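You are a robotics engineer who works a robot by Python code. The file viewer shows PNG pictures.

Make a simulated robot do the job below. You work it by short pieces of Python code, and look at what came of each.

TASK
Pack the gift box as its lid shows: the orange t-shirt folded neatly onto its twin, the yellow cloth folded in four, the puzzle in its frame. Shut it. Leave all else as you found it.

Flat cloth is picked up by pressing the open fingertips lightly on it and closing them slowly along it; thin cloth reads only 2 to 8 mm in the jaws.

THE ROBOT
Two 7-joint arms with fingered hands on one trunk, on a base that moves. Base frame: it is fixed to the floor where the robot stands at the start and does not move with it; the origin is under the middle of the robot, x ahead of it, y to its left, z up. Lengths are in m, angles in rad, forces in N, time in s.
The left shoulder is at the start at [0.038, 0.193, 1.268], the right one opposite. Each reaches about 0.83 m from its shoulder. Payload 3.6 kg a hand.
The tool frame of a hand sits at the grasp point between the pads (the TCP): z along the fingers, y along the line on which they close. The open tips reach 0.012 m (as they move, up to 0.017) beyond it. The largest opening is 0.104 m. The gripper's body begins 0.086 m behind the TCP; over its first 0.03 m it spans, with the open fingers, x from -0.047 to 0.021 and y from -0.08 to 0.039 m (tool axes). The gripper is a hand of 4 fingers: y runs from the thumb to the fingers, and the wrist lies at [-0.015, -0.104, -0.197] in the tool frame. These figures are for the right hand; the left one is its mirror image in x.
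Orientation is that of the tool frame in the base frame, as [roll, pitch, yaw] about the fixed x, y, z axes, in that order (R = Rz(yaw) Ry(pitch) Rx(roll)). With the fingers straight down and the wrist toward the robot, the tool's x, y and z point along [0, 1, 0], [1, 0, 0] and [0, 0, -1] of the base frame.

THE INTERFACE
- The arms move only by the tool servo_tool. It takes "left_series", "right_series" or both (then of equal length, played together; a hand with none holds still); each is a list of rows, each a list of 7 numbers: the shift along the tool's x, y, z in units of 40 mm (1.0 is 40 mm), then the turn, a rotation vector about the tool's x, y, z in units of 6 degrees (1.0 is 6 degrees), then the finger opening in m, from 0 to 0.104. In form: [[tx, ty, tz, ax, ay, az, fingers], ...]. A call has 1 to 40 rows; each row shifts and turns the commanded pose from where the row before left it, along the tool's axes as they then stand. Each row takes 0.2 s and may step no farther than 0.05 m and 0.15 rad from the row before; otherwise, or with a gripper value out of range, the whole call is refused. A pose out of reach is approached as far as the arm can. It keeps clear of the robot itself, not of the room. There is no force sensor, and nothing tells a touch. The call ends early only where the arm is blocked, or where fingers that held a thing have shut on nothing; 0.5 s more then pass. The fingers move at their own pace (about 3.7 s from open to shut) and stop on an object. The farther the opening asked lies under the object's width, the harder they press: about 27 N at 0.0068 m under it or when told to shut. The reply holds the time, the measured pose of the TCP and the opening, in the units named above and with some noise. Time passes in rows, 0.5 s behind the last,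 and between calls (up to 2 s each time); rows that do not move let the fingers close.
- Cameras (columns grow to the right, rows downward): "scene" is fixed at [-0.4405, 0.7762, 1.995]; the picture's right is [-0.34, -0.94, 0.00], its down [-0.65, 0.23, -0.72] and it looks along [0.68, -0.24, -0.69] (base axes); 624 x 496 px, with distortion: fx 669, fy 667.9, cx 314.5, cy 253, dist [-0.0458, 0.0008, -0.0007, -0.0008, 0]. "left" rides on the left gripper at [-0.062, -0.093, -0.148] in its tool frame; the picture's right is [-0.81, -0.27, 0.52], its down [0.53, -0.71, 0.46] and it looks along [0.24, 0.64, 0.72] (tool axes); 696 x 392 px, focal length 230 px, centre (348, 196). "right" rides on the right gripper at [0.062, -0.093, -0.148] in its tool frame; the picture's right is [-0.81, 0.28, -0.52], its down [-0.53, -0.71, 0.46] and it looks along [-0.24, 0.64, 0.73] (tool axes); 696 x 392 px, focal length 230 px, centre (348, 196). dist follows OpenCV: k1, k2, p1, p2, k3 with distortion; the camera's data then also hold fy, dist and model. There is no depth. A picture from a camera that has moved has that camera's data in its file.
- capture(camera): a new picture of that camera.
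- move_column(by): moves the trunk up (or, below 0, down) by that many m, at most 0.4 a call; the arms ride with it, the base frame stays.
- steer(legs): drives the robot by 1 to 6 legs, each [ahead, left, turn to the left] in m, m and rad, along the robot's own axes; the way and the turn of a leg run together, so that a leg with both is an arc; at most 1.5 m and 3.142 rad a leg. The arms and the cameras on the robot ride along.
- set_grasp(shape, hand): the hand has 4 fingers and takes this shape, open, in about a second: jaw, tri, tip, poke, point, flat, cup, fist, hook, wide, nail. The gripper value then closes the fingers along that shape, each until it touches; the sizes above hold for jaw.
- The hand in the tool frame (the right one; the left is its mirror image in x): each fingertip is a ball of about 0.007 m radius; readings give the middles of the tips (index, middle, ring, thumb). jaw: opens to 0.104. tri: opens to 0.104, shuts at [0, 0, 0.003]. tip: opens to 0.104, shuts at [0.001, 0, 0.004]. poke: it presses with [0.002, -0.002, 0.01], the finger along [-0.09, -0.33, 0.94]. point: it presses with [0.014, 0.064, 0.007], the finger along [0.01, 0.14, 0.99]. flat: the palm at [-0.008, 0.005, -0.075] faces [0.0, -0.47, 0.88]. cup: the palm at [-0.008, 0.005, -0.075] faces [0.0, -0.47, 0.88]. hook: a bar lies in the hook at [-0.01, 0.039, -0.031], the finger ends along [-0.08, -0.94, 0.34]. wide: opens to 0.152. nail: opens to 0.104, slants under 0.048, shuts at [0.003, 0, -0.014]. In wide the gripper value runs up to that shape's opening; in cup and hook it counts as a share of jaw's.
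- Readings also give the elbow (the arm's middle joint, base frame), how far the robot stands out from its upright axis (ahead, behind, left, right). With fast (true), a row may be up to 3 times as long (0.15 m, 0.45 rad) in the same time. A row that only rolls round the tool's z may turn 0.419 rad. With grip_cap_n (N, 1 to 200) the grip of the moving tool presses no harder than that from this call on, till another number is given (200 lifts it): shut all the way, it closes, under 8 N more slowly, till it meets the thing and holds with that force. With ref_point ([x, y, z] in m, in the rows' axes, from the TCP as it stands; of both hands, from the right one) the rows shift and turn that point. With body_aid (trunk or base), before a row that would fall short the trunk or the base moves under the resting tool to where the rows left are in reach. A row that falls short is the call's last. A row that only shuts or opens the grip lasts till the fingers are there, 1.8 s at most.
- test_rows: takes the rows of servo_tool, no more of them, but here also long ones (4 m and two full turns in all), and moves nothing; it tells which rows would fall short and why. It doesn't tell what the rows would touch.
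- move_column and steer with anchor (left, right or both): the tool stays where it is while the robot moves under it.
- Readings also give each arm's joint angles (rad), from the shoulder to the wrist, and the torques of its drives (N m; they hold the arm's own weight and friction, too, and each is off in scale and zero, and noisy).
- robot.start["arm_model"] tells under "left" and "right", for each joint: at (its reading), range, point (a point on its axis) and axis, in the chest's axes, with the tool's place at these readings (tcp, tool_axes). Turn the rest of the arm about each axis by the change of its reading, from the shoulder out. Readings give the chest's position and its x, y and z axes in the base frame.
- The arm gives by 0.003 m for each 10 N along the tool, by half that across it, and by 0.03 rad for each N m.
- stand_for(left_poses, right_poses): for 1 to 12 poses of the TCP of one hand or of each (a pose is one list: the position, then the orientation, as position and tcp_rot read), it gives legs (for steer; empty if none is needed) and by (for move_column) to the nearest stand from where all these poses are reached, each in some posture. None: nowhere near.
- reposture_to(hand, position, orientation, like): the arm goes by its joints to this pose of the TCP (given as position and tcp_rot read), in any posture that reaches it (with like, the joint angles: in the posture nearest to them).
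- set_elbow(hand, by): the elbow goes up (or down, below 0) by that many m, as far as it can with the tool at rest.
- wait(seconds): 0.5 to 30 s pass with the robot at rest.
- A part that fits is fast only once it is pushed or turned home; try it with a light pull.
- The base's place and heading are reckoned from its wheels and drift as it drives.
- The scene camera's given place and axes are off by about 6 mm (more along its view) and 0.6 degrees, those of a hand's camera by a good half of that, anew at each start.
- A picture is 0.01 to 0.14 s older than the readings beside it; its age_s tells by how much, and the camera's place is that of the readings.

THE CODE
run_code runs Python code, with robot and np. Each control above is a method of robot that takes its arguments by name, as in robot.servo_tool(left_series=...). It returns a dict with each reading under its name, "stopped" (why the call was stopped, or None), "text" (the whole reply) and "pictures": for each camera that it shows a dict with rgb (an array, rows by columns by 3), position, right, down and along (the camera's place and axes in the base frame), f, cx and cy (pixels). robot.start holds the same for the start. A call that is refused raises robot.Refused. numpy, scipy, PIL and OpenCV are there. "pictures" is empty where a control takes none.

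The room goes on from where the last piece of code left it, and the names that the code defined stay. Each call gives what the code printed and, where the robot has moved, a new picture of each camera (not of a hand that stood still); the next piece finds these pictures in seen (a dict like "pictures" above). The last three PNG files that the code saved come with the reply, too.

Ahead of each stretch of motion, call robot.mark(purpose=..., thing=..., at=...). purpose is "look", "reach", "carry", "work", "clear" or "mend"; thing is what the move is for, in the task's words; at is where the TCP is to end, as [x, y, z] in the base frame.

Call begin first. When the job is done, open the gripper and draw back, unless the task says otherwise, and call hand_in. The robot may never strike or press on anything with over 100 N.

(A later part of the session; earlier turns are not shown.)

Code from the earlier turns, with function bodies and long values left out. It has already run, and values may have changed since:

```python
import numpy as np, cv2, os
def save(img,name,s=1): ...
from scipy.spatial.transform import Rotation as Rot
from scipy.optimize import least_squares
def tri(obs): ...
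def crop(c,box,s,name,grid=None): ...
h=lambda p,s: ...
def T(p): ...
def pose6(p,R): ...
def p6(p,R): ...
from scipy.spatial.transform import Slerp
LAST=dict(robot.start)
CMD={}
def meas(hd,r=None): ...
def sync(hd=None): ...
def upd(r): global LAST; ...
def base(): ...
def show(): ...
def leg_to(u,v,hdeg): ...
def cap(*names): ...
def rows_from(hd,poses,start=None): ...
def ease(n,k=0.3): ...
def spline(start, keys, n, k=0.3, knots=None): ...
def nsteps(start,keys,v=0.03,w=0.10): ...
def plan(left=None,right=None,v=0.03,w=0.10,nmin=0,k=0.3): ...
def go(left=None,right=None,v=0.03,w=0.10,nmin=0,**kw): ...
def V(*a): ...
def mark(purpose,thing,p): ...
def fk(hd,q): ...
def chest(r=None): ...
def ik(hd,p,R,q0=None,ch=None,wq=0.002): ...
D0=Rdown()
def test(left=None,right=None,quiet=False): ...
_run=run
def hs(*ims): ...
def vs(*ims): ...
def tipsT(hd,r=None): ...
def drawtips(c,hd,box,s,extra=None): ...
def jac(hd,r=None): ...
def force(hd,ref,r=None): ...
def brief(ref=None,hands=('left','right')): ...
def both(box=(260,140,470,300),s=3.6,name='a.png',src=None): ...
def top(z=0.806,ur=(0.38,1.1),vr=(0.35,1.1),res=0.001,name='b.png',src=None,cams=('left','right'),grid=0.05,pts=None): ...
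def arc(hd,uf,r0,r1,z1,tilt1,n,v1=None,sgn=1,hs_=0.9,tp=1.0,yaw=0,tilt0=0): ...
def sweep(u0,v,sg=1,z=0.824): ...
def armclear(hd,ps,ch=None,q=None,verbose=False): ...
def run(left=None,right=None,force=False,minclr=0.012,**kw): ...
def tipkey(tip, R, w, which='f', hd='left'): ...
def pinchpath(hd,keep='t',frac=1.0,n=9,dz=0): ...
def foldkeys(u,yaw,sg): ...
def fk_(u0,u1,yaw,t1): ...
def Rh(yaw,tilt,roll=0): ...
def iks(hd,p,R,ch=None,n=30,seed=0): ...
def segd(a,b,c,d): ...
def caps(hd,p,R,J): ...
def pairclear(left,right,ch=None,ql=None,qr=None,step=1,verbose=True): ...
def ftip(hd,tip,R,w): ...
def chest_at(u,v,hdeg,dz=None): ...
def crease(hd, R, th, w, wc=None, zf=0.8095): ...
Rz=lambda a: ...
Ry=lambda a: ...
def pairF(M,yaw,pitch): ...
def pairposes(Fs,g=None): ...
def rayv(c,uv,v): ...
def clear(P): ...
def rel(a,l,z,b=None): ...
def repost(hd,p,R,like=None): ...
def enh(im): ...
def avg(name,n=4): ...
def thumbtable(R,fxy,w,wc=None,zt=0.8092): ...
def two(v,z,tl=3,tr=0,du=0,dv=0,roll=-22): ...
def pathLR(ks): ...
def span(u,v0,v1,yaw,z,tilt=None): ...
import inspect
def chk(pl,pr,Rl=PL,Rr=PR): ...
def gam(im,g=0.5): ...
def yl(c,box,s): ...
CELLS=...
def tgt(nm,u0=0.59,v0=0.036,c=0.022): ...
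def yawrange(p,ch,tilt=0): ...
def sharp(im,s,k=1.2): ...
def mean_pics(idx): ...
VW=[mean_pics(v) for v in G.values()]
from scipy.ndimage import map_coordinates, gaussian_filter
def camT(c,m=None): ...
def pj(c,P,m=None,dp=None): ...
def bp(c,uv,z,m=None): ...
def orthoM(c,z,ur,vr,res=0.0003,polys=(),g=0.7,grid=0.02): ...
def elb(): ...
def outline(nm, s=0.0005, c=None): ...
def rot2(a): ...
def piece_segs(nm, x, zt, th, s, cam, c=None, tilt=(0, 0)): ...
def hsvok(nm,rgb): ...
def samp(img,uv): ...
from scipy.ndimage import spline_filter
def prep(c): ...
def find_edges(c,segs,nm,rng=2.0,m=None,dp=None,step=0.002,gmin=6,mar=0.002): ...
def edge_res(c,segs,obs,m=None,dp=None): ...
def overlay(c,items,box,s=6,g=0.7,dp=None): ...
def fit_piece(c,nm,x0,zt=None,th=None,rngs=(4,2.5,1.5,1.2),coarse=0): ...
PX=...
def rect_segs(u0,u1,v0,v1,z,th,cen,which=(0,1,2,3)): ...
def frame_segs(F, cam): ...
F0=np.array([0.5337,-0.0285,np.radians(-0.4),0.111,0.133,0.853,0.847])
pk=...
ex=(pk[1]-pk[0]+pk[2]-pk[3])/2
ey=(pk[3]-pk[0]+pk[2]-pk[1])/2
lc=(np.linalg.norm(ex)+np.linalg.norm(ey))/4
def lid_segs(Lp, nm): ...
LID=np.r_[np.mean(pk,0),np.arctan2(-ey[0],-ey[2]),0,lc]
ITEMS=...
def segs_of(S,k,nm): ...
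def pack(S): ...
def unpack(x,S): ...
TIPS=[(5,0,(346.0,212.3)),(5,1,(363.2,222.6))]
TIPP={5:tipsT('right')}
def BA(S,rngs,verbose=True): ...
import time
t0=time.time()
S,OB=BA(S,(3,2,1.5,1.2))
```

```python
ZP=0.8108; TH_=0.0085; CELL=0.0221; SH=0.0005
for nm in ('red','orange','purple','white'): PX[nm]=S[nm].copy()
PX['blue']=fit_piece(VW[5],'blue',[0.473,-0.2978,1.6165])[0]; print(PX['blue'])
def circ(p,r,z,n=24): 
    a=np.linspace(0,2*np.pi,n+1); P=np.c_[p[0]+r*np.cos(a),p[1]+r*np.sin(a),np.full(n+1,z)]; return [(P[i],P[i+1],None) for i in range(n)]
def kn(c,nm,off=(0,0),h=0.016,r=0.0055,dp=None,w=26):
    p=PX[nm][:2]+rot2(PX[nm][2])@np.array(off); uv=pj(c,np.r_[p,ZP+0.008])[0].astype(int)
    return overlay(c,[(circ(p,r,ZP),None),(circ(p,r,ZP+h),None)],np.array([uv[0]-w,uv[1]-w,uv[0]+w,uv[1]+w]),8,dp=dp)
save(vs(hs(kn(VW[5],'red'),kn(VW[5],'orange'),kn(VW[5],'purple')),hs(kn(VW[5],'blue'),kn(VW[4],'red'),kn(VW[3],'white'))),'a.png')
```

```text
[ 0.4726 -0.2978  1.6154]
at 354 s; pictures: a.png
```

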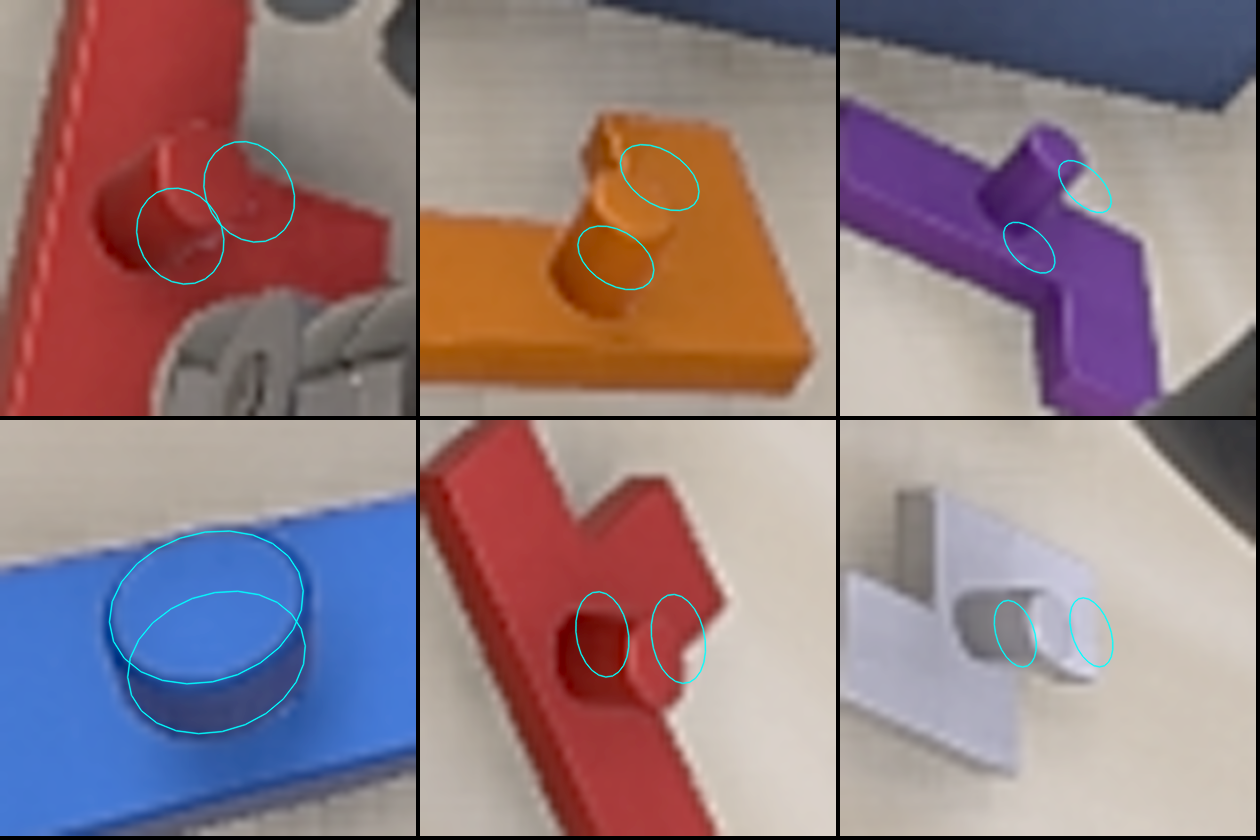

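```python
for c,nm,px in [(VW[5],'red',(200,175)),(VW[4],'red',(655-420,662-420)),(VW[5],'orange',(634-420,205)),(VW[5],'purple',(1058-840,150)),(VW[3],'white',(1058-840,638-420))]:
    uv=pj(c,np.r_[PX[nm][:2],ZP+0.008])[0].astype(int)-26+(np.array(px)+.5)/8-.5
    p=bp(c,uv,ZP+0.016)[0]; print(nm,p,(rot2(PX[nm][2]).T@(p[:2]-PX[nm][:2])*1000).round(1))
save(hs(orthoM(VW[5],ZP,(0.54,0.64),(-0.23,-0.13),0.0002,[outline('orange')@rot2(PX['orange'][2]).T+PX['orange'][:2]]),orthoM(VW[5],ZP,(0.65,0.75),(-0.22,-0.12),0.0002,[outline('purple')@rot2(PX['purple'][2]).T+PX['purple'][:2]]),orthoM(VW[3],ZP,(0.67,0.77),(-0.38,-0.28),0.0002,[outline('white')@rot2(PX['white'][2]).T+PX['white'][:2]])),'a.png')
```

```text
red [ 0.5799 -0.3071  0.8268] [-0.1  5.9]
red [ 0.5799 -0.3069  0.8268] [0.1 6. ]
orange [ 0.585  -0.1828  0.8268] [-5.3  5.5]
purple [ 0.6968 -0.1638  0.8268] [-5.   5.9]
white [ 0.7193 -0.3233  0.8268] [-3.7  8.7]
at 354 s; pictures: a.png
```

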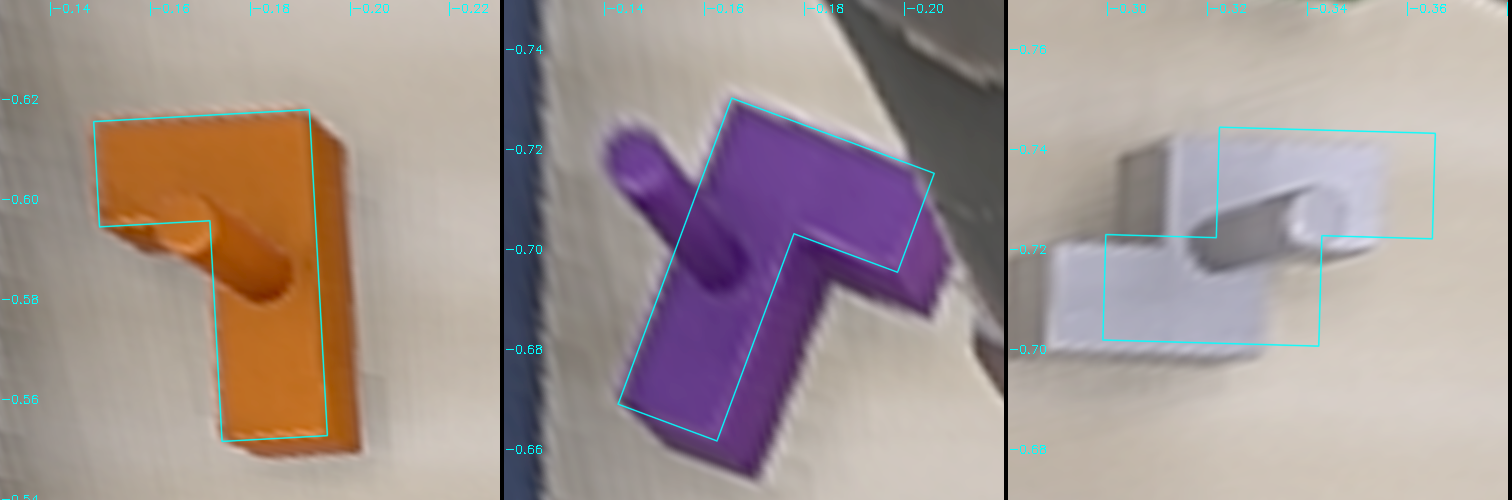

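```python
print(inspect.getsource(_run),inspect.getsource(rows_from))
KOFF=dict(red=(0,0.0055),orange=(-0.0055,0.0055),purple=(-0.0055,0.0055),white=(0,0),yellow=(0,0),blue=(0,0),pink=(0,0),green=(0.00737,-0.00737))
PX['white']=np.array([0.721,-0.3215,np.radians(-0.5)])
def knob(nm,x=None):
    x=PX[nm] if x is None else x; return x[:2]+rot2(x[2])@np.array(KOFF[nm])
GZ=0.8248; GOFF=V(-0.0005,0.0017,0)
def gpose(nm,yaw,z=GZ):
    R=Rh(yaw,0,0); return np.r_[knob(nm),z]-R@GOFF,R
p,R=gpose('red',50); print(p)
ref=LAST
Rp=spline(CMD['right'],[(p+V(0,0,0.012),R,0.023),(p,R,0.021)],5)
run(right=Rp,minclr=0.0); brief(ref,('right',)); elb()
c1=avg('right',4)
save(gam(crop(c1,(290,180,410,310),7,None,20),0.7),'a.png')
```

```text
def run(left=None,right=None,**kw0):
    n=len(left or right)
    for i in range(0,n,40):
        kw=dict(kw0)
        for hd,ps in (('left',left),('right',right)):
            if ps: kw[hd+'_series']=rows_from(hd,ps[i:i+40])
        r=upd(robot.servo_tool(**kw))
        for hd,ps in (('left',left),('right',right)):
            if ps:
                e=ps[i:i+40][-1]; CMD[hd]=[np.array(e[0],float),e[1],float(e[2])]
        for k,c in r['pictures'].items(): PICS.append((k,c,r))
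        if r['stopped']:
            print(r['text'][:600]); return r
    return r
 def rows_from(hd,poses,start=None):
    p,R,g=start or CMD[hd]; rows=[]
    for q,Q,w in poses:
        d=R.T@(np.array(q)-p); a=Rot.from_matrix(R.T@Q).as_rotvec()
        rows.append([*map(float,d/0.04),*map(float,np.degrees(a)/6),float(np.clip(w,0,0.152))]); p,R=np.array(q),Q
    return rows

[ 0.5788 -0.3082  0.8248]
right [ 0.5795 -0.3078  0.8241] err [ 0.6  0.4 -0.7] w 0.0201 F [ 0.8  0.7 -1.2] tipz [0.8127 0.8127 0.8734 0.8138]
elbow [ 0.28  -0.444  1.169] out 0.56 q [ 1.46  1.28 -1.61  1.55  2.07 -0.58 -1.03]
at 355 s; pictures: scene, right, a.png
```

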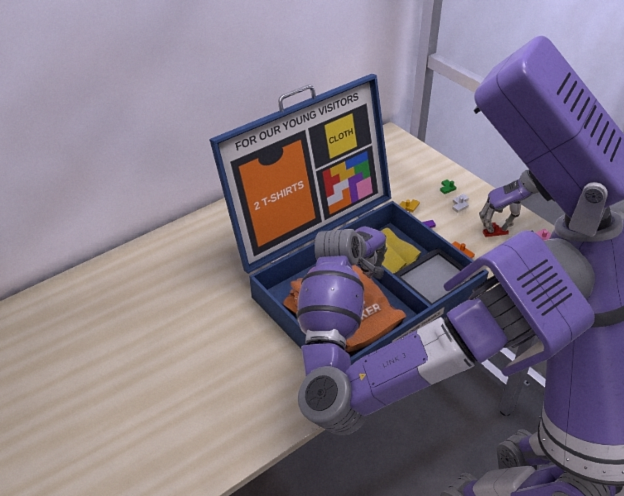

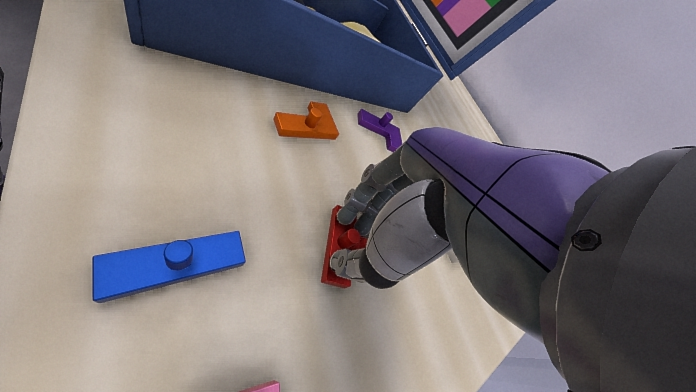

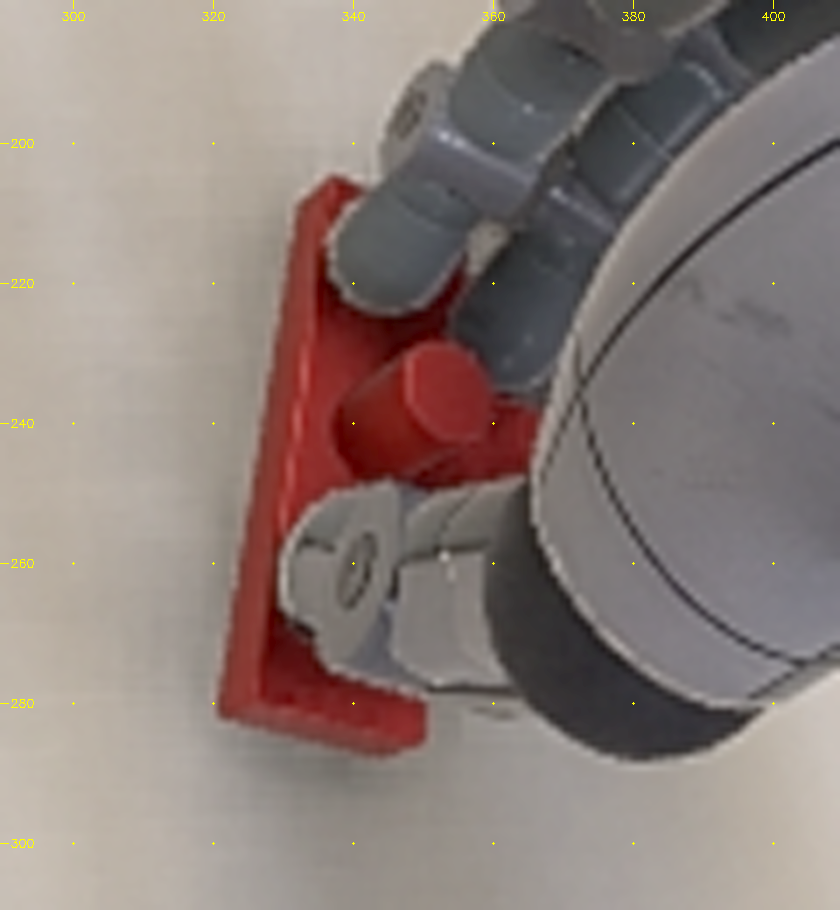

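```python
print('before',fit_piece(c1,'red',PX['red'],rngs=(2,1.5))[0],PX['red'])
p,R,w=CMD['right']
run(right=[(p,R,0.0)]*2,grip_cap_n=7); brief(ref,('right',)); print(LAST['right_fingertips'],LAST['t'])
c2=avg('right',4); x,segs,obs,r=fit_piece(c2,'red',PX['red'],rngs=(3,2,1.5)); print('after',x,np.degrees(x[2]),len(obs),r.std())
save(overlay(c2,[(segs,obs)],np.array((290,180,410,310)),7),'a.png')
```

```text
before [ 0.5852 -0.3099  1.0916] [ 0.5852 -0.3097  1.089 ]
right [ 0.5795 -0.3078  0.8242] err [ 0.6  0.4 -0.6] w 0.0055 F [ 0.3  0.6 -0.1] tipz [0.8128 0.8125 0.8774 0.8147]
[[0.0089, 0.0071, 0.0045], [-0.0086, 0.0099, 0.0047], [-0.025, -0.0067, -0.0603], [0.0003, -0.0104, 0.0025]] 357.0
after [ 0.5843 -0.3107  1.0536] 60.36760522553006 47 0.2129193410128279
at 357 s; pictures: scene, right, a.png
```

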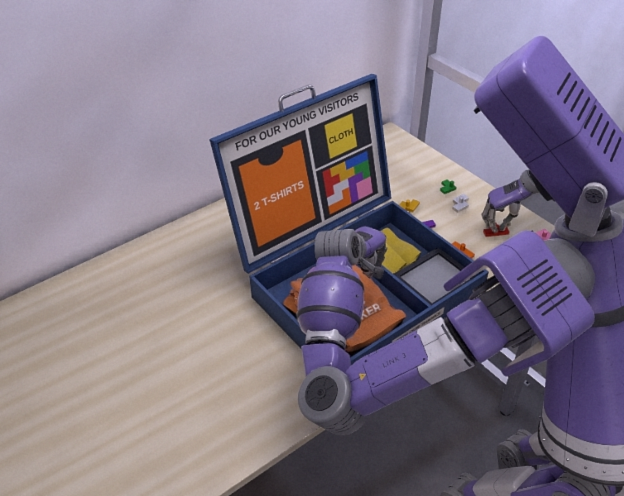

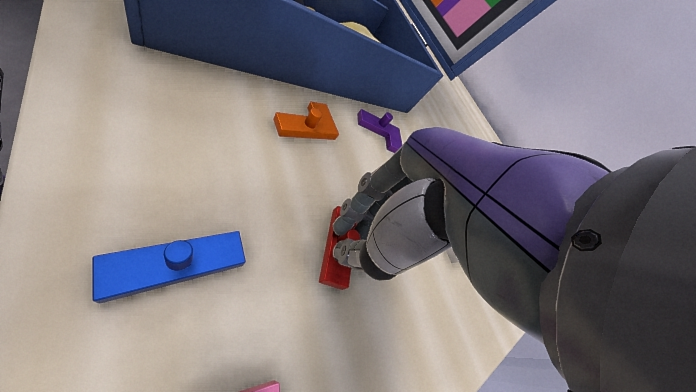

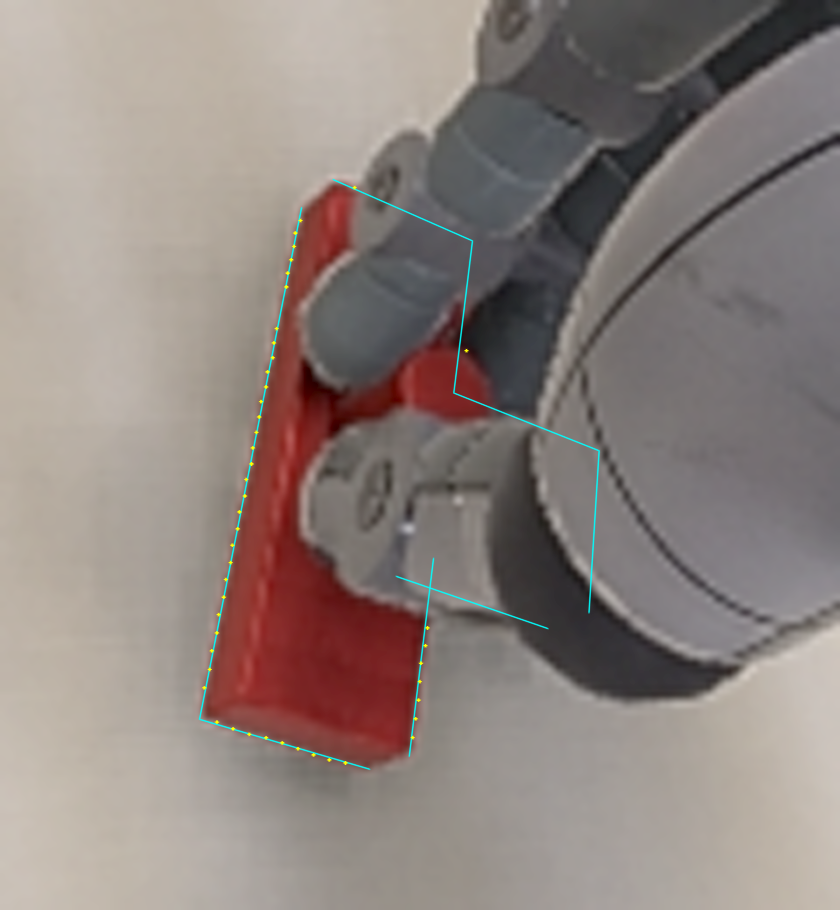

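```python
def set_hold(nm,x,zt,r=None):
    global HOLD
    p,R=meas('right',r); HOLD=dict(nm=nm,o=R.T@(np.r_[x[:2],zt]-p),R=R.T@Rot.from_euler('z',x[2]).as_matrix())
def hand_for(x,zt):
    R=Rot.from_euler('z',x[2]).as_matrix()@HOLD['R'].T; return np.r_[x[:2],zt]-R@HOLD['o'],R
def held_pose(r=None):
    p,R=meas('right',r); Q=R@HOLD['R']; return p+R@HOLD['o'],Q
FR=np.array([0.5338,-0.028,0.0]); ZF=0.847
def target(nm,off=(0,0)):
    a=np.array(CELLS[nm]).mean(0); d=np.array([2.0-a[0],2.5-a[1]])*CELL+np.array(off)
    return np.r_[FR[:2]+rot2(FR[2])@d,FR[2]]
set_hold('red',x,ZP); print(HOLD)
ph,Rp_=hand_for(target('red',(-0.003,-0.003)),ZF+TH_+0.016); print(ph,Rot.from_matrix(Rp_@D0.T).as_rotvec(degrees=True) if 'D0' in globals() else '')
p0,R0_,_=CMD['right']
sl=lambda f:Slerp([0,1],Rot.from_matrix([R0_,Rp_]))(f).as_matrix()
ks=[(p0+V(0,0.002,0.03),sl(0.02),0),(V(0.575,-0.24,0.905),sl(0.25),0),(V(0.568,-0.13,0.925),sl(0.6),0),(V(0.558,-0.02,0.912),sl(0.92),0),(ph,Rp_,0)]
P=plan(right=ks,v=0.03)
print(len(P['right']),armclear('right',P['right'][::2]))
print(pairclear([CMD['left']]*len(P['right']),P['right'],step=4,verbose=True)[0])
```

```text
{'nm': 'red', 'o': array([-0.0056,  0.0009,  0.0134]), 'R': array([[ 0.1821,  0.9833,  0.003 ],
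       [ 0.9833, -0.1821,  0.0036],
       [ 0.0041,  0.0023, -1.    ]])}
[0.553  0.0244 0.8849] [  0.1526  -0.221  -10.4899]
18 ((np.float64(0.013), 0, array([ 0.577, -0.265,  0.895])), np.float64(0.0001))
[0.56 0.16 0.97] [ 0.88  0.94 -0.51  2.12  1.42 -1.1  -0.39] 0.000 | [ 0.58 -0.31  0.85] [ 1.51  1.33 -1.61  1.61  2.   -0.6  -0.93] 0.000 gap 0.285 0 0 env 0.018
[0.56 0.16 0.97] [ 0.88  0.94 -0.51  2.12  1.42 -1.1  -0.39] 0.000 | [ 0.57 -0.24  0.91] [ 1.55  1.37 -1.53  1.99  1.3  -0.63  0.07] 0.000 gap 0.285 0 0 env 0.014
[0.56 0.16 0.97] [ 0.88  0.94 -0.51  2.12  1.42 -1.1  -0.39] 0.000 | [ 0.57 -0.13  0.92] [ 1.47  1.12 -1.4   2.26  0.69 -1.1   1.02] 0.000 gap 0.231 3 5 env 0.045
[0.56 0.16 0.97] [ 0.88  0.94 -0.51  2.12  1.42 -1.1  -0.39] 0.000 | [ 0.56 -0.03  0.91] [ 1.42  0.66 -1.42  2.22  0.47 -1.65  1.52] 0.000 gap 0.102 3 5 env 0.129
[0.56 0.16 0.97] [ 0.88  0.94 -0.51  2.12  1.42 -1.1  -0.39] 0.000 | [0.55 0.02 0.88] [ 1.37  0.44 -1.47  2.08  0.37 -1.78  1.66] 0.000 gap 0.055 3 5 env 0.100
0.055
at 357 s; pictures: none, as the robot has not moved
```

```python
mark('carry','red puzzle piece',ph-V(0,0,0.016))
run(minclr=0.0,**P); brief(None,('right',)); elb(); print(LAST['right_fingertips'])
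c3=avg('right',8); l3=avg('left',4)
hp,hQ=held_pose(); x0=np.r_[hp[:2],np.arctan2(hQ[1,0],hQ[0,0])]; print(x0,hp[2])
x,segs,obs,r=fit_piece(c3,'red',x0,zt=hp[2],rngs=(3,2,1.5)); print('now',x,np.degrees(x[2]),len(obs),r.std())
save(overlay(c3,[(segs,obs)],np.array((270,170,420,392)),4.5),'a.png')
save(gam(crop(l3,(370,100,500,240),7,None),0.7),'b.png')
```

```text
right [0.5536 0.0248 0.8845] err [ 0.6  0.4 -0.4] w 0.0045 F  tipz [0.8734 0.8738 0.9418 0.8736]
elbow [ 0.442 -0.261  1.094] out 0.36 q [ 1.5   0.44 -1.6   2.08  0.46 -1.72  1.77]
[[0.0084, 0.0073, 0.0041], [-0.0094, 0.0094, 0.0037], [-0.0245, -0.0044, -0.0644], [-0.0003, -0.0097, 0.0039]]
[ 0.5534  0.0191 -0.0004] 0.8710915683271732
now [ 0.5539  0.0181 -0.0228] -1.3069890032401865 22 0.32729675980315676
at 361 s; pictures: scene, right, a.png, b.png
```

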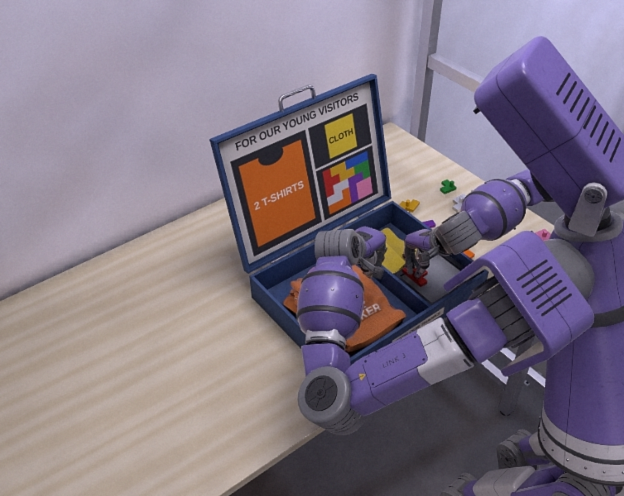

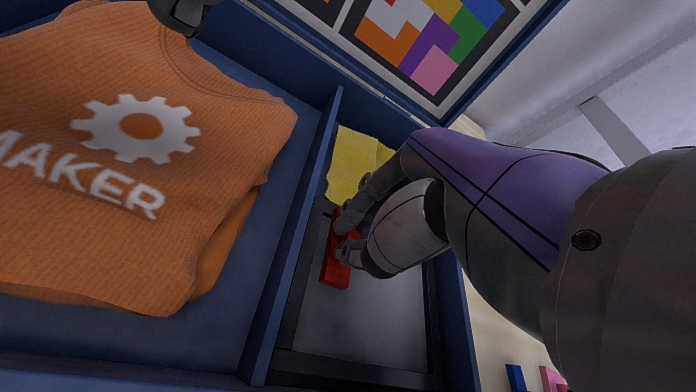

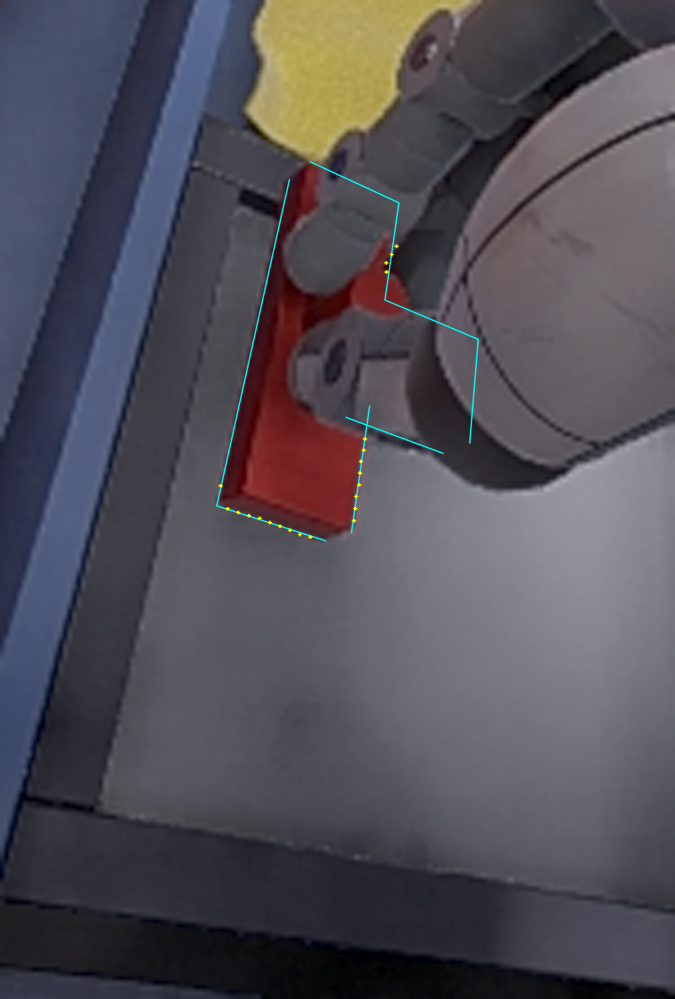

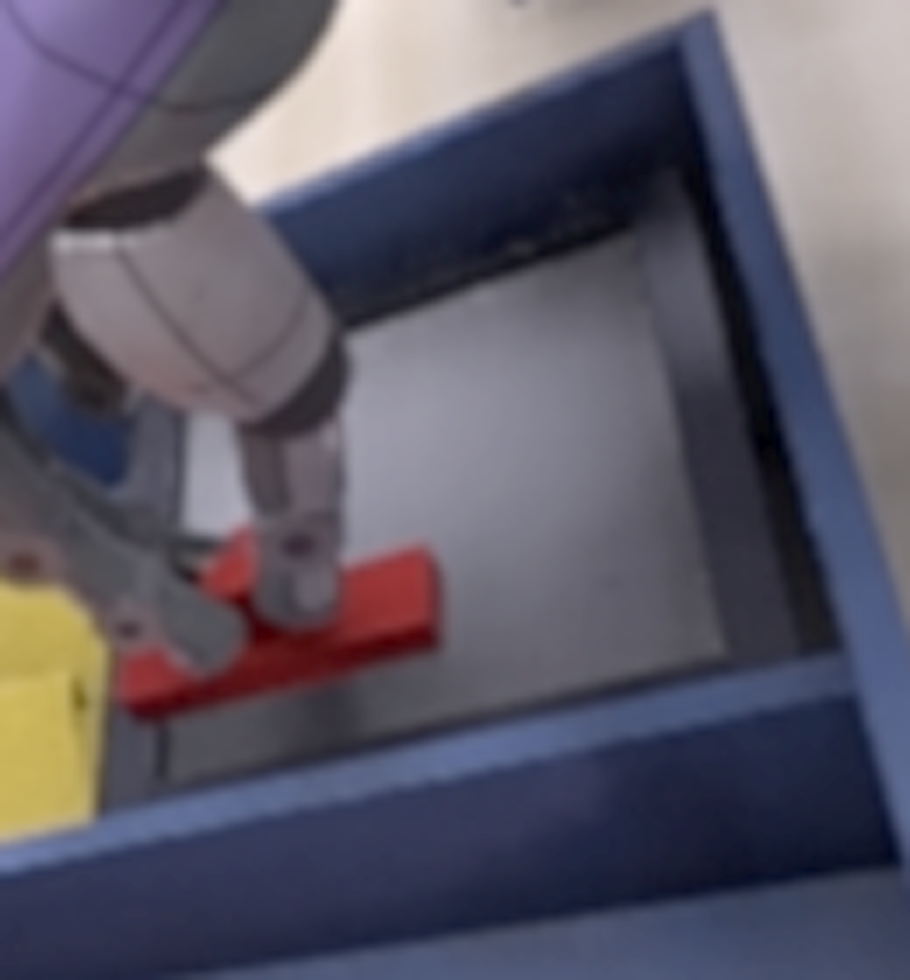

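```python
def prep(c):
    if '_g' not in c:
        im=255*(c['rgb']/255.)**0.6; c['_g']=np.stack([spline_filter(gaussian_filter(im[...,k],0.5)) for k in range(3)],-1)
    return c['_g']
_hs=hsvok
def hsvok(nm,rgb):
    rgb=255*(np.clip(rgb,0,255)/255.)**(1/0.6); mx=rgb.max(1,keepdims=True)
    if nm=='white': return _hs(nm,rgb*1.6)
    return _hs(nm,rgb*200/np.maximum(mx,1))&(mx[:,0]>8)
VW.append(c3); S['d6']=np.zeros(6); S['white']=PX['white'].copy(); S['blue']=PX['blue'].copy()
def frame_segs(F,cam):
    cen=np.array(F[:2]); a,b=F[3]/2,F[4]/2; out=[]
    R_=lambda z,i,e=0:rect_segs(cen[0]-a-e,cen[0]+a+e,cen[1]-b-e,cen[1]+b+e,z,F[2],cen,(i,))[0]
    for i in range(4):
        s=R_(F[5],i); out.append(s if (cam-s[0])@s[2]>0 else R_(F[6],i))
    for i in range(4): out.append(R_(F[5],i))
    return out
S['F']=np.array([0.5338,-0.028,-0.002,0.1112,0.1333,0.853,0.847]); 
ITEMS=[it for it in ITEMS if it!=(3,'F')]+[(6,'F'),(6,'Lpink'),(6,'Lorange'),(6,'Lgreen')]
save(hs(overlay(VW[6],[(frame_segs(S['F'],camT(VW[6])[0]),None)],np.array((260,190,450,392)),4,0.5),overlay(VW[4],[(frame_segs(S['F'],camT(VW[4])[0]),None)],np.array((50,120,310,322)),4,0.5)),'a.png')
```

```text
at 361 s; pictures: a.png
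```

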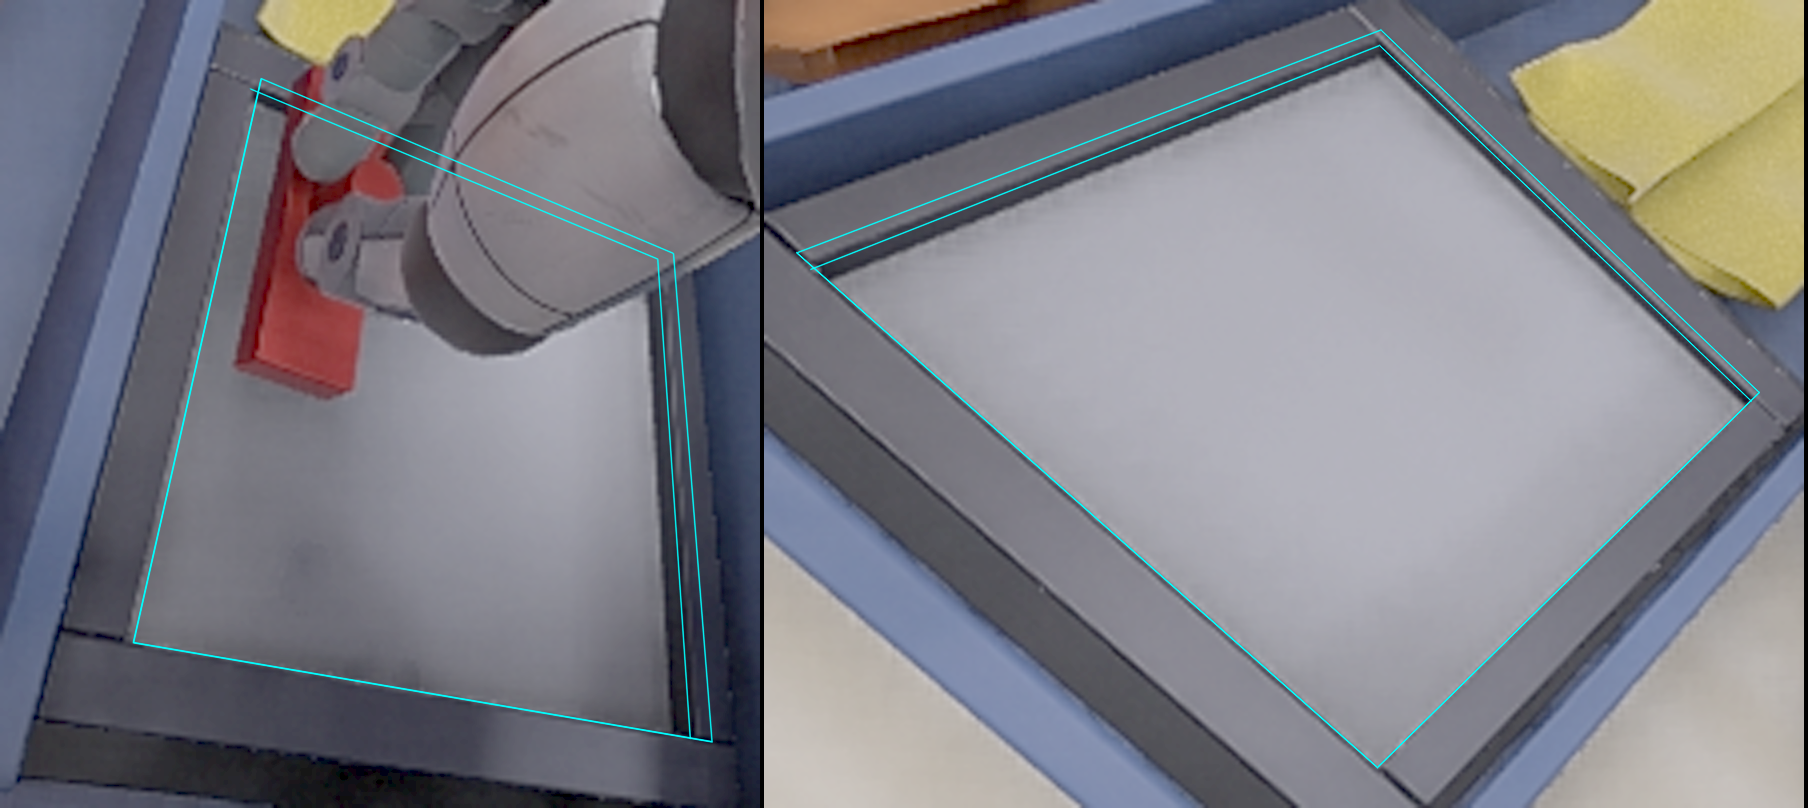

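```python
def frame_segs(F,cam):
    cen=np.array(F[:2]); a,b=F[3]/2,F[4]/2; out=[]
    R_=lambda z,i,e=0:rect_segs(cen[0]-a-e,cen[0]+a+e,cen[1]-b-e,cen[1]+b+e,z,F[2],cen,(i,))[0]
    for i in range(4):
        s=R_(F[5],i); out.append(s if (cam-s[0])@s[2]>0 else R_(F[6],i))
    return out
_fe=find_edges
def find_edges(c,segs,nm,rng=2.0,m=None,dp=None,step=0.002,gmin=6,mar=0.002):
    if nm!='F': return _fe(c,segs,nm,rng,m,dp,step,gmin,mar)
    img=prep(c); obs=[]; ts=np.arange(-rng-.5,rng+.51,0.25)
    for i,(A,Bq,n) in enumerate(segs):
        L=np.linalg.norm(Bq-A); f=np.arange(0.004,L-0.004,step)/L; P=A+f[:,None]*(Bq-A); uv=pj(c,P,m,dp); e=pj(c,[A,Bq],m,dp); t=(e[1]-e[0])/np.linalg.norm(e[1]-e[0]); nn=np.array([-t[1],t[0]])
        if (pj(c,P[0]+0.001*n,m,dp)[0]-uv[0])@nn<0: nn=-nn
        pr=samp(img,uv[:,None]+ts[None,:,None]*nn).mean(2); g=(pr[:,:-2]-pr[:,2:])*2; k=g.argmax(1)
        for j in range(len(f)):
            kk=k[j]
            if kk in (0,g.shape[1]-1) or g[j,kk]<5 or not(3<uv[j,0]<692 and 3<uv[j,1]<388) or inhand(uv[j]): continue
            a,b,d=g[j,kk-1:kk+2]; q=uv[j]+nn*(ts[kk+1]+0.25*0.5*(a-d)/(a-2*b+d))
            s=samp(img,np.array([q-nn*2,q-nn*4,q+nn*2]))
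            if ((s.max(1)-s.min(1))/s.max(1)>0.2).any(): continue
            obs.append((i,q[0],q[1],f[j]))
    return np.array(obs).reshape(-1,4)
HM=np.array([(325,232),(336,205),(345,183),(362,158),(405,135),(420,122),(696,122),(696,392),(555,392),(520,330),(470,285),(450,262),(400,296),(370,296),(330,283)],np.float32)
def inhand(uv): return cv2.pointPolygonTest(HM,(float(uv[0]),float(uv[1])),False)>0
S['F']=np.array([0.5345,-0.027,-0.002,0.1135,0.136,0.8475,0.841])
S,OB=BA(S,(4,2.5,1.5,1.2))
for k in S: print(k,(S[k]*1000).round(1))
for (k,nm),ob in zip(ITEMS,OB):
    if len(ob): print(k,nm,len(ob),np.sqrt(np.mean(edge_res(VW[k],segs_of(S,k,nm)[0],ob,S['m'],S['d%d'%k])**2)).round(2),end=' | ')
MOUNT=S['m'].copy()
ob=lambda k,nm:OB[ITEMS.index((k,nm))]
save(hs(overlay(VW[6],[(segs_of(S,6,'F')[0],ob(6,'F'))],np.array((260,190,450,392)),4,0.5,S['d6']),overlay(VW[4],[(segs_of(S,4,'F')[0],ob(4,'F'))],np.array((50,120,310,322)),4,0.5,S['d4'])),'a.png')
```

```text
4 n 1592 rms 0.523 mount [-1.4  0.4  4.2 -5.1 -5.  -3.2] g [811.49   9.23  22.24   0.97]
2.5 n 1589 rms 0.385 mount [-1.4  0.4  4.3 -4.9 -5.3 -3.7] g [811.35   9.34  22.28   1.  ]
1.5 n 1579 rms 0.251 mount [-1.4  0.4  4.4 -5.1 -5.3 -3.6] g [811.1    8.76  22.11   0.65]
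1.2 n 1573 rms 0.21 mount [-1.4  0.4  4.4 -4.8 -5.4 -3.7] g [810.95   8.63  22.11   0.58]
m [-1.4  0.4  4.4 -4.8 -5.4 -3.7]
g [811.    8.6  22.1   0.6]
F [534.6 -27.7  -0.  112.2 133.9 851.2 840.7]
L [818.8 -44.9 933.  265.1  -2.   23.7]
red [ 585.2 -309.7 1088.6]
orange [ 590.2 -177.3 1625.1]
blue [ 472.9 -297.6 1615.4]
purple [ 699.5 -171.2 -355.7]
white [ 721.2 -322.1  -58.9]
d0 [0.1 0.3 0.1 0.2 1.  0.7]
d1 [ 0.2  0.1  0.1  0.2  1.4 -0.4]
d2 [ 0.1 -0.3 -0.1  0.5  0.6 -0.3]
d3 [-0.4 -0.5  0.2 -0.1 -1.6 -0.5]
d4 [ 0.1  0.1  0.  -0.5 -0.2  0.7]
d5 [-0.   0.2 -0.5  1.  -0.7 -0.4]
d6 [-0.2  0.1  0.   0.1  0.3  0.8]
0 red 44 0.1 | 0 orange 50 0.31 | 1 purple 20 0.13 | 3 purple 27 0.14 | 3 white 54 0.64 | 4 red 59 0.12 | 4 orange 41 0.11 | 5 red 52 0.24 | 5 orange 60 0.18 | 5 blue 40 0.24 | 5 purple 60 0.11 | 4 F 114 0.08 | 0 F 26 0.13 | 0 Lpink 44 0.17 | 0 Lorange 54 0.11 | 0 Lgreen 26 0.17 | 1 Lpink 41 0.27 | 1 Lorange 54 0.14 | 1 Lgreen 22 0.2 | 2 Lpink 44 0.17 | 2 Lorange 37 0.17 | 2 Lgreen 18 0.14 | 3 Lpink 44 0.25 | 3 Lorange 54 0.08 | 3 Lblue 36 0.22 | 3 Lgreen 42 0.22 | 4 Lpink 44 0.21 | 4 Lorange 54 0.08 | 4 Lblue 32 0.12 | 4 Lgreen 41 0.26 | 5 Lpink 43 0.22 | 5 Lorange 17 0.15 | 5 Lgreen 14 0.17 | 6 F 25 0.16 | 6 Lpink 44 0.18 | 6 Lorange 54 0.08 | 6 Lgreen 42 0.24 |
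at 361 s; pictures: a.png
```

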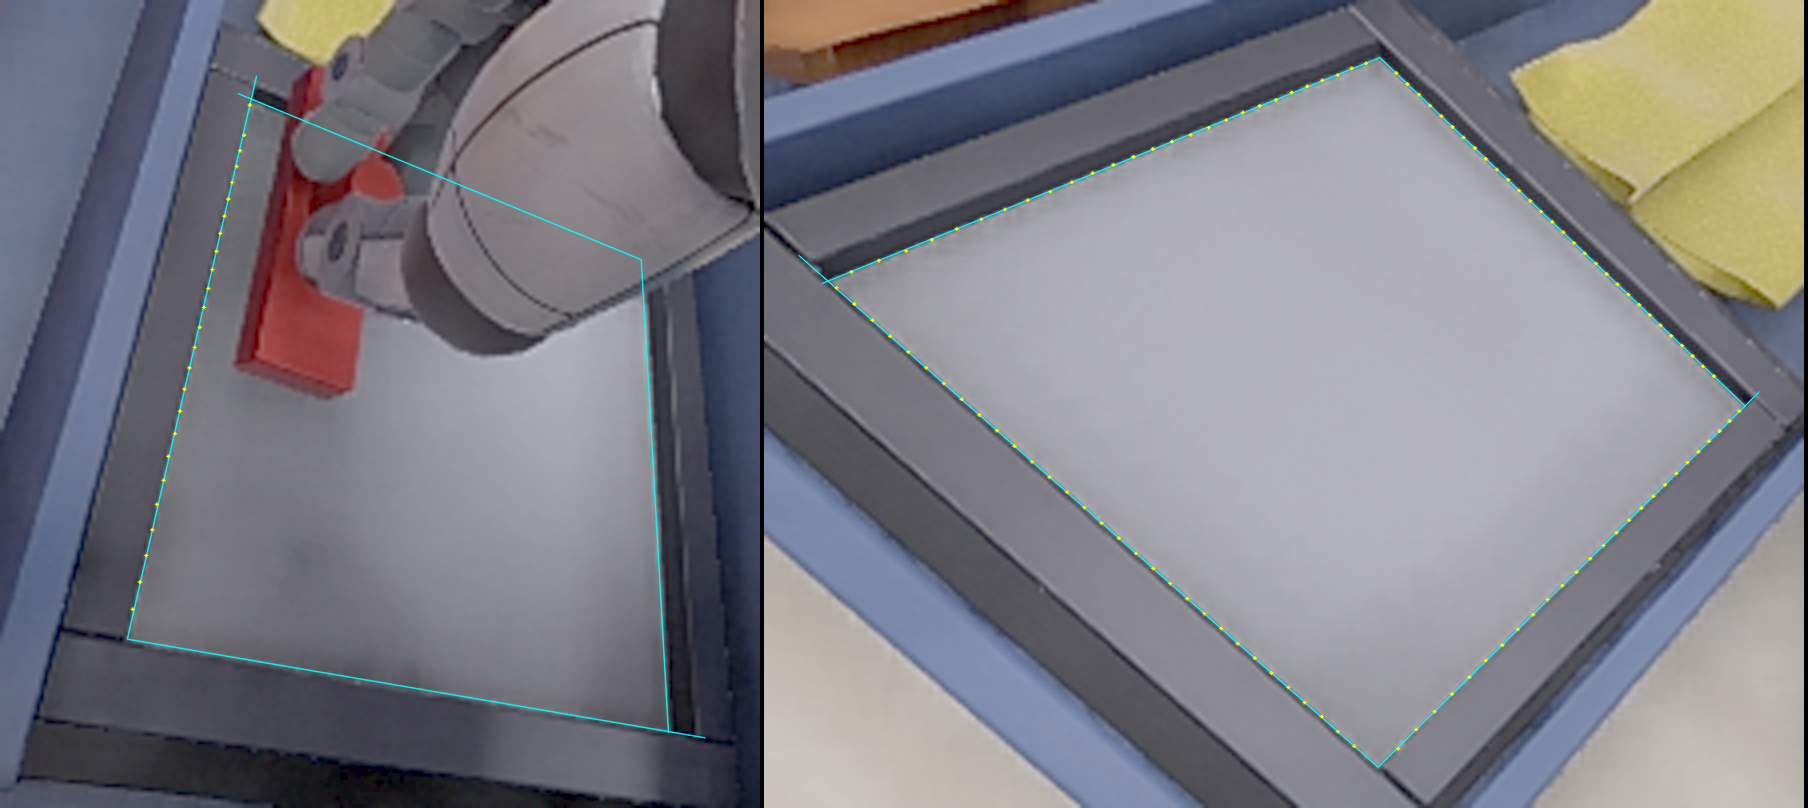

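```python
src_=inspect.getsource(find_edges).replace('>0.2).any()','>0.33).any()'); exec(src_)
S,OB=BA(S,(2,1.2)); MOUNT=S['m'].copy(); print((S['F']*1000).round(2),[ (np.bincount(ob(k,'F')[:,0].astype(int),minlength=4)) for k in (0,4,6)])
for k in (4,6):
    o=ob(k,'F'); r=edge_res(VW[k],segs_of(S,k,'F')[0],o,S['m'],S['d%d'%k]); print([r[o[:,0]==i].mean().round(2) for i in range(4) if (o[:,0]==i).any()])
x,segs,obs,r=fit_piece(c3,'red',x0,zt=hp[2],rngs=(3,2,1.5)); print('now',x,np.degrees(x[2]),len(obs),r.std(),'expected',x0)
save(overlay(c3,[(segs,obs)],np.array((290,180,410,310)),7,0.5),'a.png')
```

```text
2 n 1594 rms 0.285 mount [-1.4  0.4  4.5 -4.9 -5.3 -3.5] g [811.01   8.72  22.07   0.59]
1.2 n 1571 rms 0.201 mount [-1.4  0.4  4.4 -4.9 -5.5 -3.8] g [810.9    8.57  22.1    0.55]
[534.61 -27.68   0.15 112.2  133.86 851.12 840.67] [array([ 0,  0, 26,  0]), array([26, 32, 27, 32]), array([ 0,  0, 25,  0])]
[np.float64(0.0), np.float64(0.0), np.float64(-0.0), np.float64(-0.0)]
[np.float64(0.01)]
now [ 0.554   0.0184 -0.0111] -0.6363973964232981 48 0.22370880703384025 expected [ 0.5534  0.0191 -0.0004]
at 361 s; pictures: a.png
```

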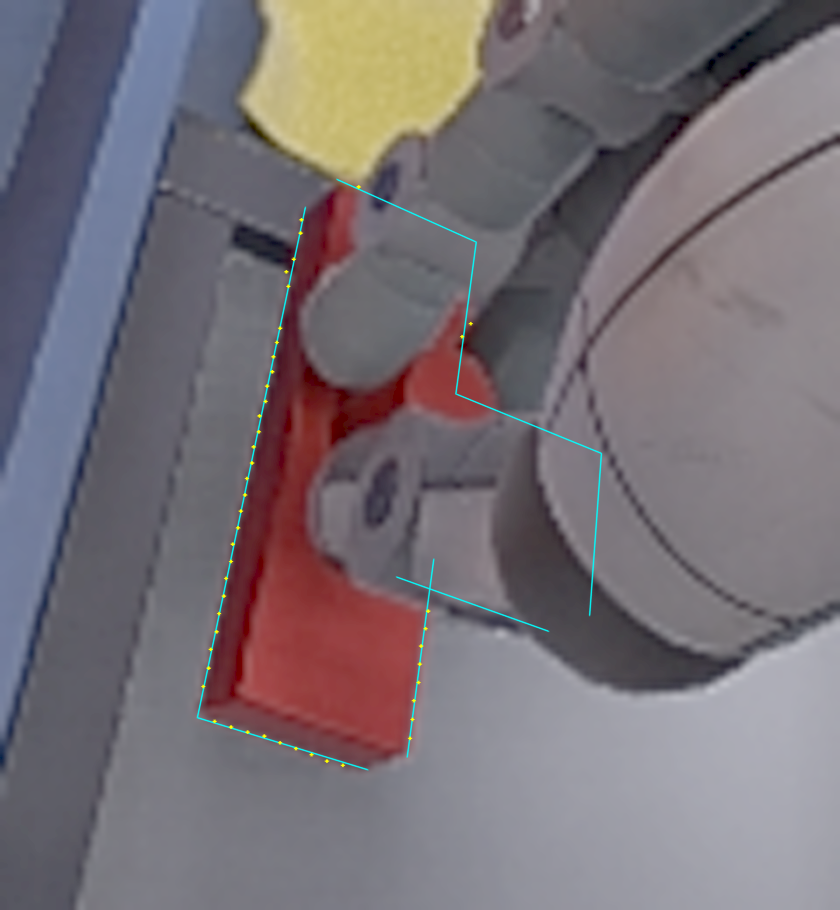

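```python
src_=inspect.getsource(BA).replace("nm=='F' and k!=4","nm=='F' and k==0"); exec(src_)
S,OB=BA(S,(2,1.2)); MOUNT=S['m'].copy(); print((S['F']*1000).round(2),[ (np.bincount(ob(k,'F')[:,0].astype(int),minlength=4)) for k in (0,4,6)],S['d6']*1000,S['d4']*1000)
for k in (4,6):
    o=ob(k,'F'); r=edge_res(VW[k],segs_of(S,k,'F')[0],o,S['m'],S['d%d'%k]); print([r[o[:,0]==i].mean().round(2) for i in range(4) if (o[:,0]==i).any()])
```

```text
2 n 1645 rms 0.286 mount [-1.4  0.5  4.2 -4.6 -5.8 -4. ] g [811.14   8.74  22.09   0.6 ]
1.2 n 1621 rms 0.207 mount [-1.4  0.5  4.2 -4.6 -5.9 -4.2] g [810.99   8.55  22.1    0.54]
[534.15 -27.74   0.98 111.94 133.75 850.46 841.28] [array([ 0,  0, 26,  0]), array([26, 32, 26, 31]), array([20,  2, 25, 30])] [ 0.0625  0.1433 -0.19    0.2586 -0.3225 -0.0194] [ 0.114   0.0188  0.2698 -0.3155  0.3431  0.9231]
[np.float64(0.02), np.float64(-0.0), np.float64(0.03), np.float64(0.01)]
[np.float64(-0.04), np.float64(0.07), np.float64(0.0), np.float64(-0.03)]
at 361 s; pictures: none, as the robot has not moved
```

```python
FR=S['F'][:3].copy(); ZF=0.8413; ZT=0.8505; ZP=0.8109
def yawof(Q): return np.arctan2(Q[1,0],Q[0,0])
def look_held(n=5,rngs=(2.5,1.5,1.2),quiet=False):
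    global HOLD
    c=avg('right',n); hp,hQ=held_pose(); x0=np.r_[hp[:2],yawof(hQ)]
    x,segs,obs,r=fit_piece(c,HOLD['nm'],x0,zt=hp[2],rngs=rngs)
    t=target(HOLD['nm']); d=x-t; d[2]=(d[2]+np.pi)%(2*np.pi)-np.pi
    if not quiet: print(HOLD['nm'],'off target mm',(d[:2]*1000).round(1),'deg %.1f'%np.degrees(d[2]),'bottom over floor %.1f'%((hp[2]-TH_-ZF)*1000),'| vs hold',((x-x0)[:2]*1000).round(1),'%.1f'%np.degrees(x[2]-x0[2]),'n',len(obs),'rms %.2f'%r.std())
    return c,x,hp[2],segs,obs
def shift_to(x,zt,xt,ztt):
    # hand command that takes the piece from its seen pose to the wanted one
    p,R,w=CMD['right']; A=Rot.from_euler('z',(xt[2]-x[2]+np.pi)%(2*np.pi)-np.pi).as_matrix(); c0=np.r_[x[:2],zt]
    return (np.r_[xt[:2],ztt]+A@(p-c0),A@R,w)
PLACED={}
def view(c,segs,obs,box=(270,170,440,340),s=5.5,name='a.png',g=0.5):
    cam=camT(c)[0]; it=[(segs,obs),(frame_segs(S['F'],cam),None)]+[([(np.r_[a[:2],ZF+TH_],np.r_[b[:2],ZF+TH_],n) for a,b,n in piece_segs(k,v,ZF+TH_,TH_,SH,cam)],None) for k,v in PLACED.items()]
    save(overlay(c,it,np.array(box),s,g),name)
c,x,zt,segs,obs=look_held()
k1=shift_to(x,zt,target('red',(-0.0015,-0.0015)),ZT+TH_+0.002); k2=shift_to(x,zt,target('red',(-0.001,-0.001)),ZF+TH_+0.001)
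ref=LAST
go(right=[k1,k2],v=0.006); brief(ref,('right',))
c,x,zt,segs,obs=look_held(); view(c,segs,obs)
```

```text
red off target mm [-2.4 -3.6] deg -0.7 bottom over floor 21.3 | vs hold [ 0.4 -0.7] -0.6 n 49 rms 0.25
right [0.5542 0.0273 0.8645] err [-0.1  0.3 -0.1] w 0.0045 F [-0.4 -0.7  0.5] tipz [0.8534 0.8538 0.9218 0.8536]
red off target mm [-1.6 -2.1] deg -0.8 bottom over floor 1.3 | vs hold [ 0.5 -1.8] -1.4 n 35 rms 0.35
at 362 s; pictures: scene, right, a.png
```

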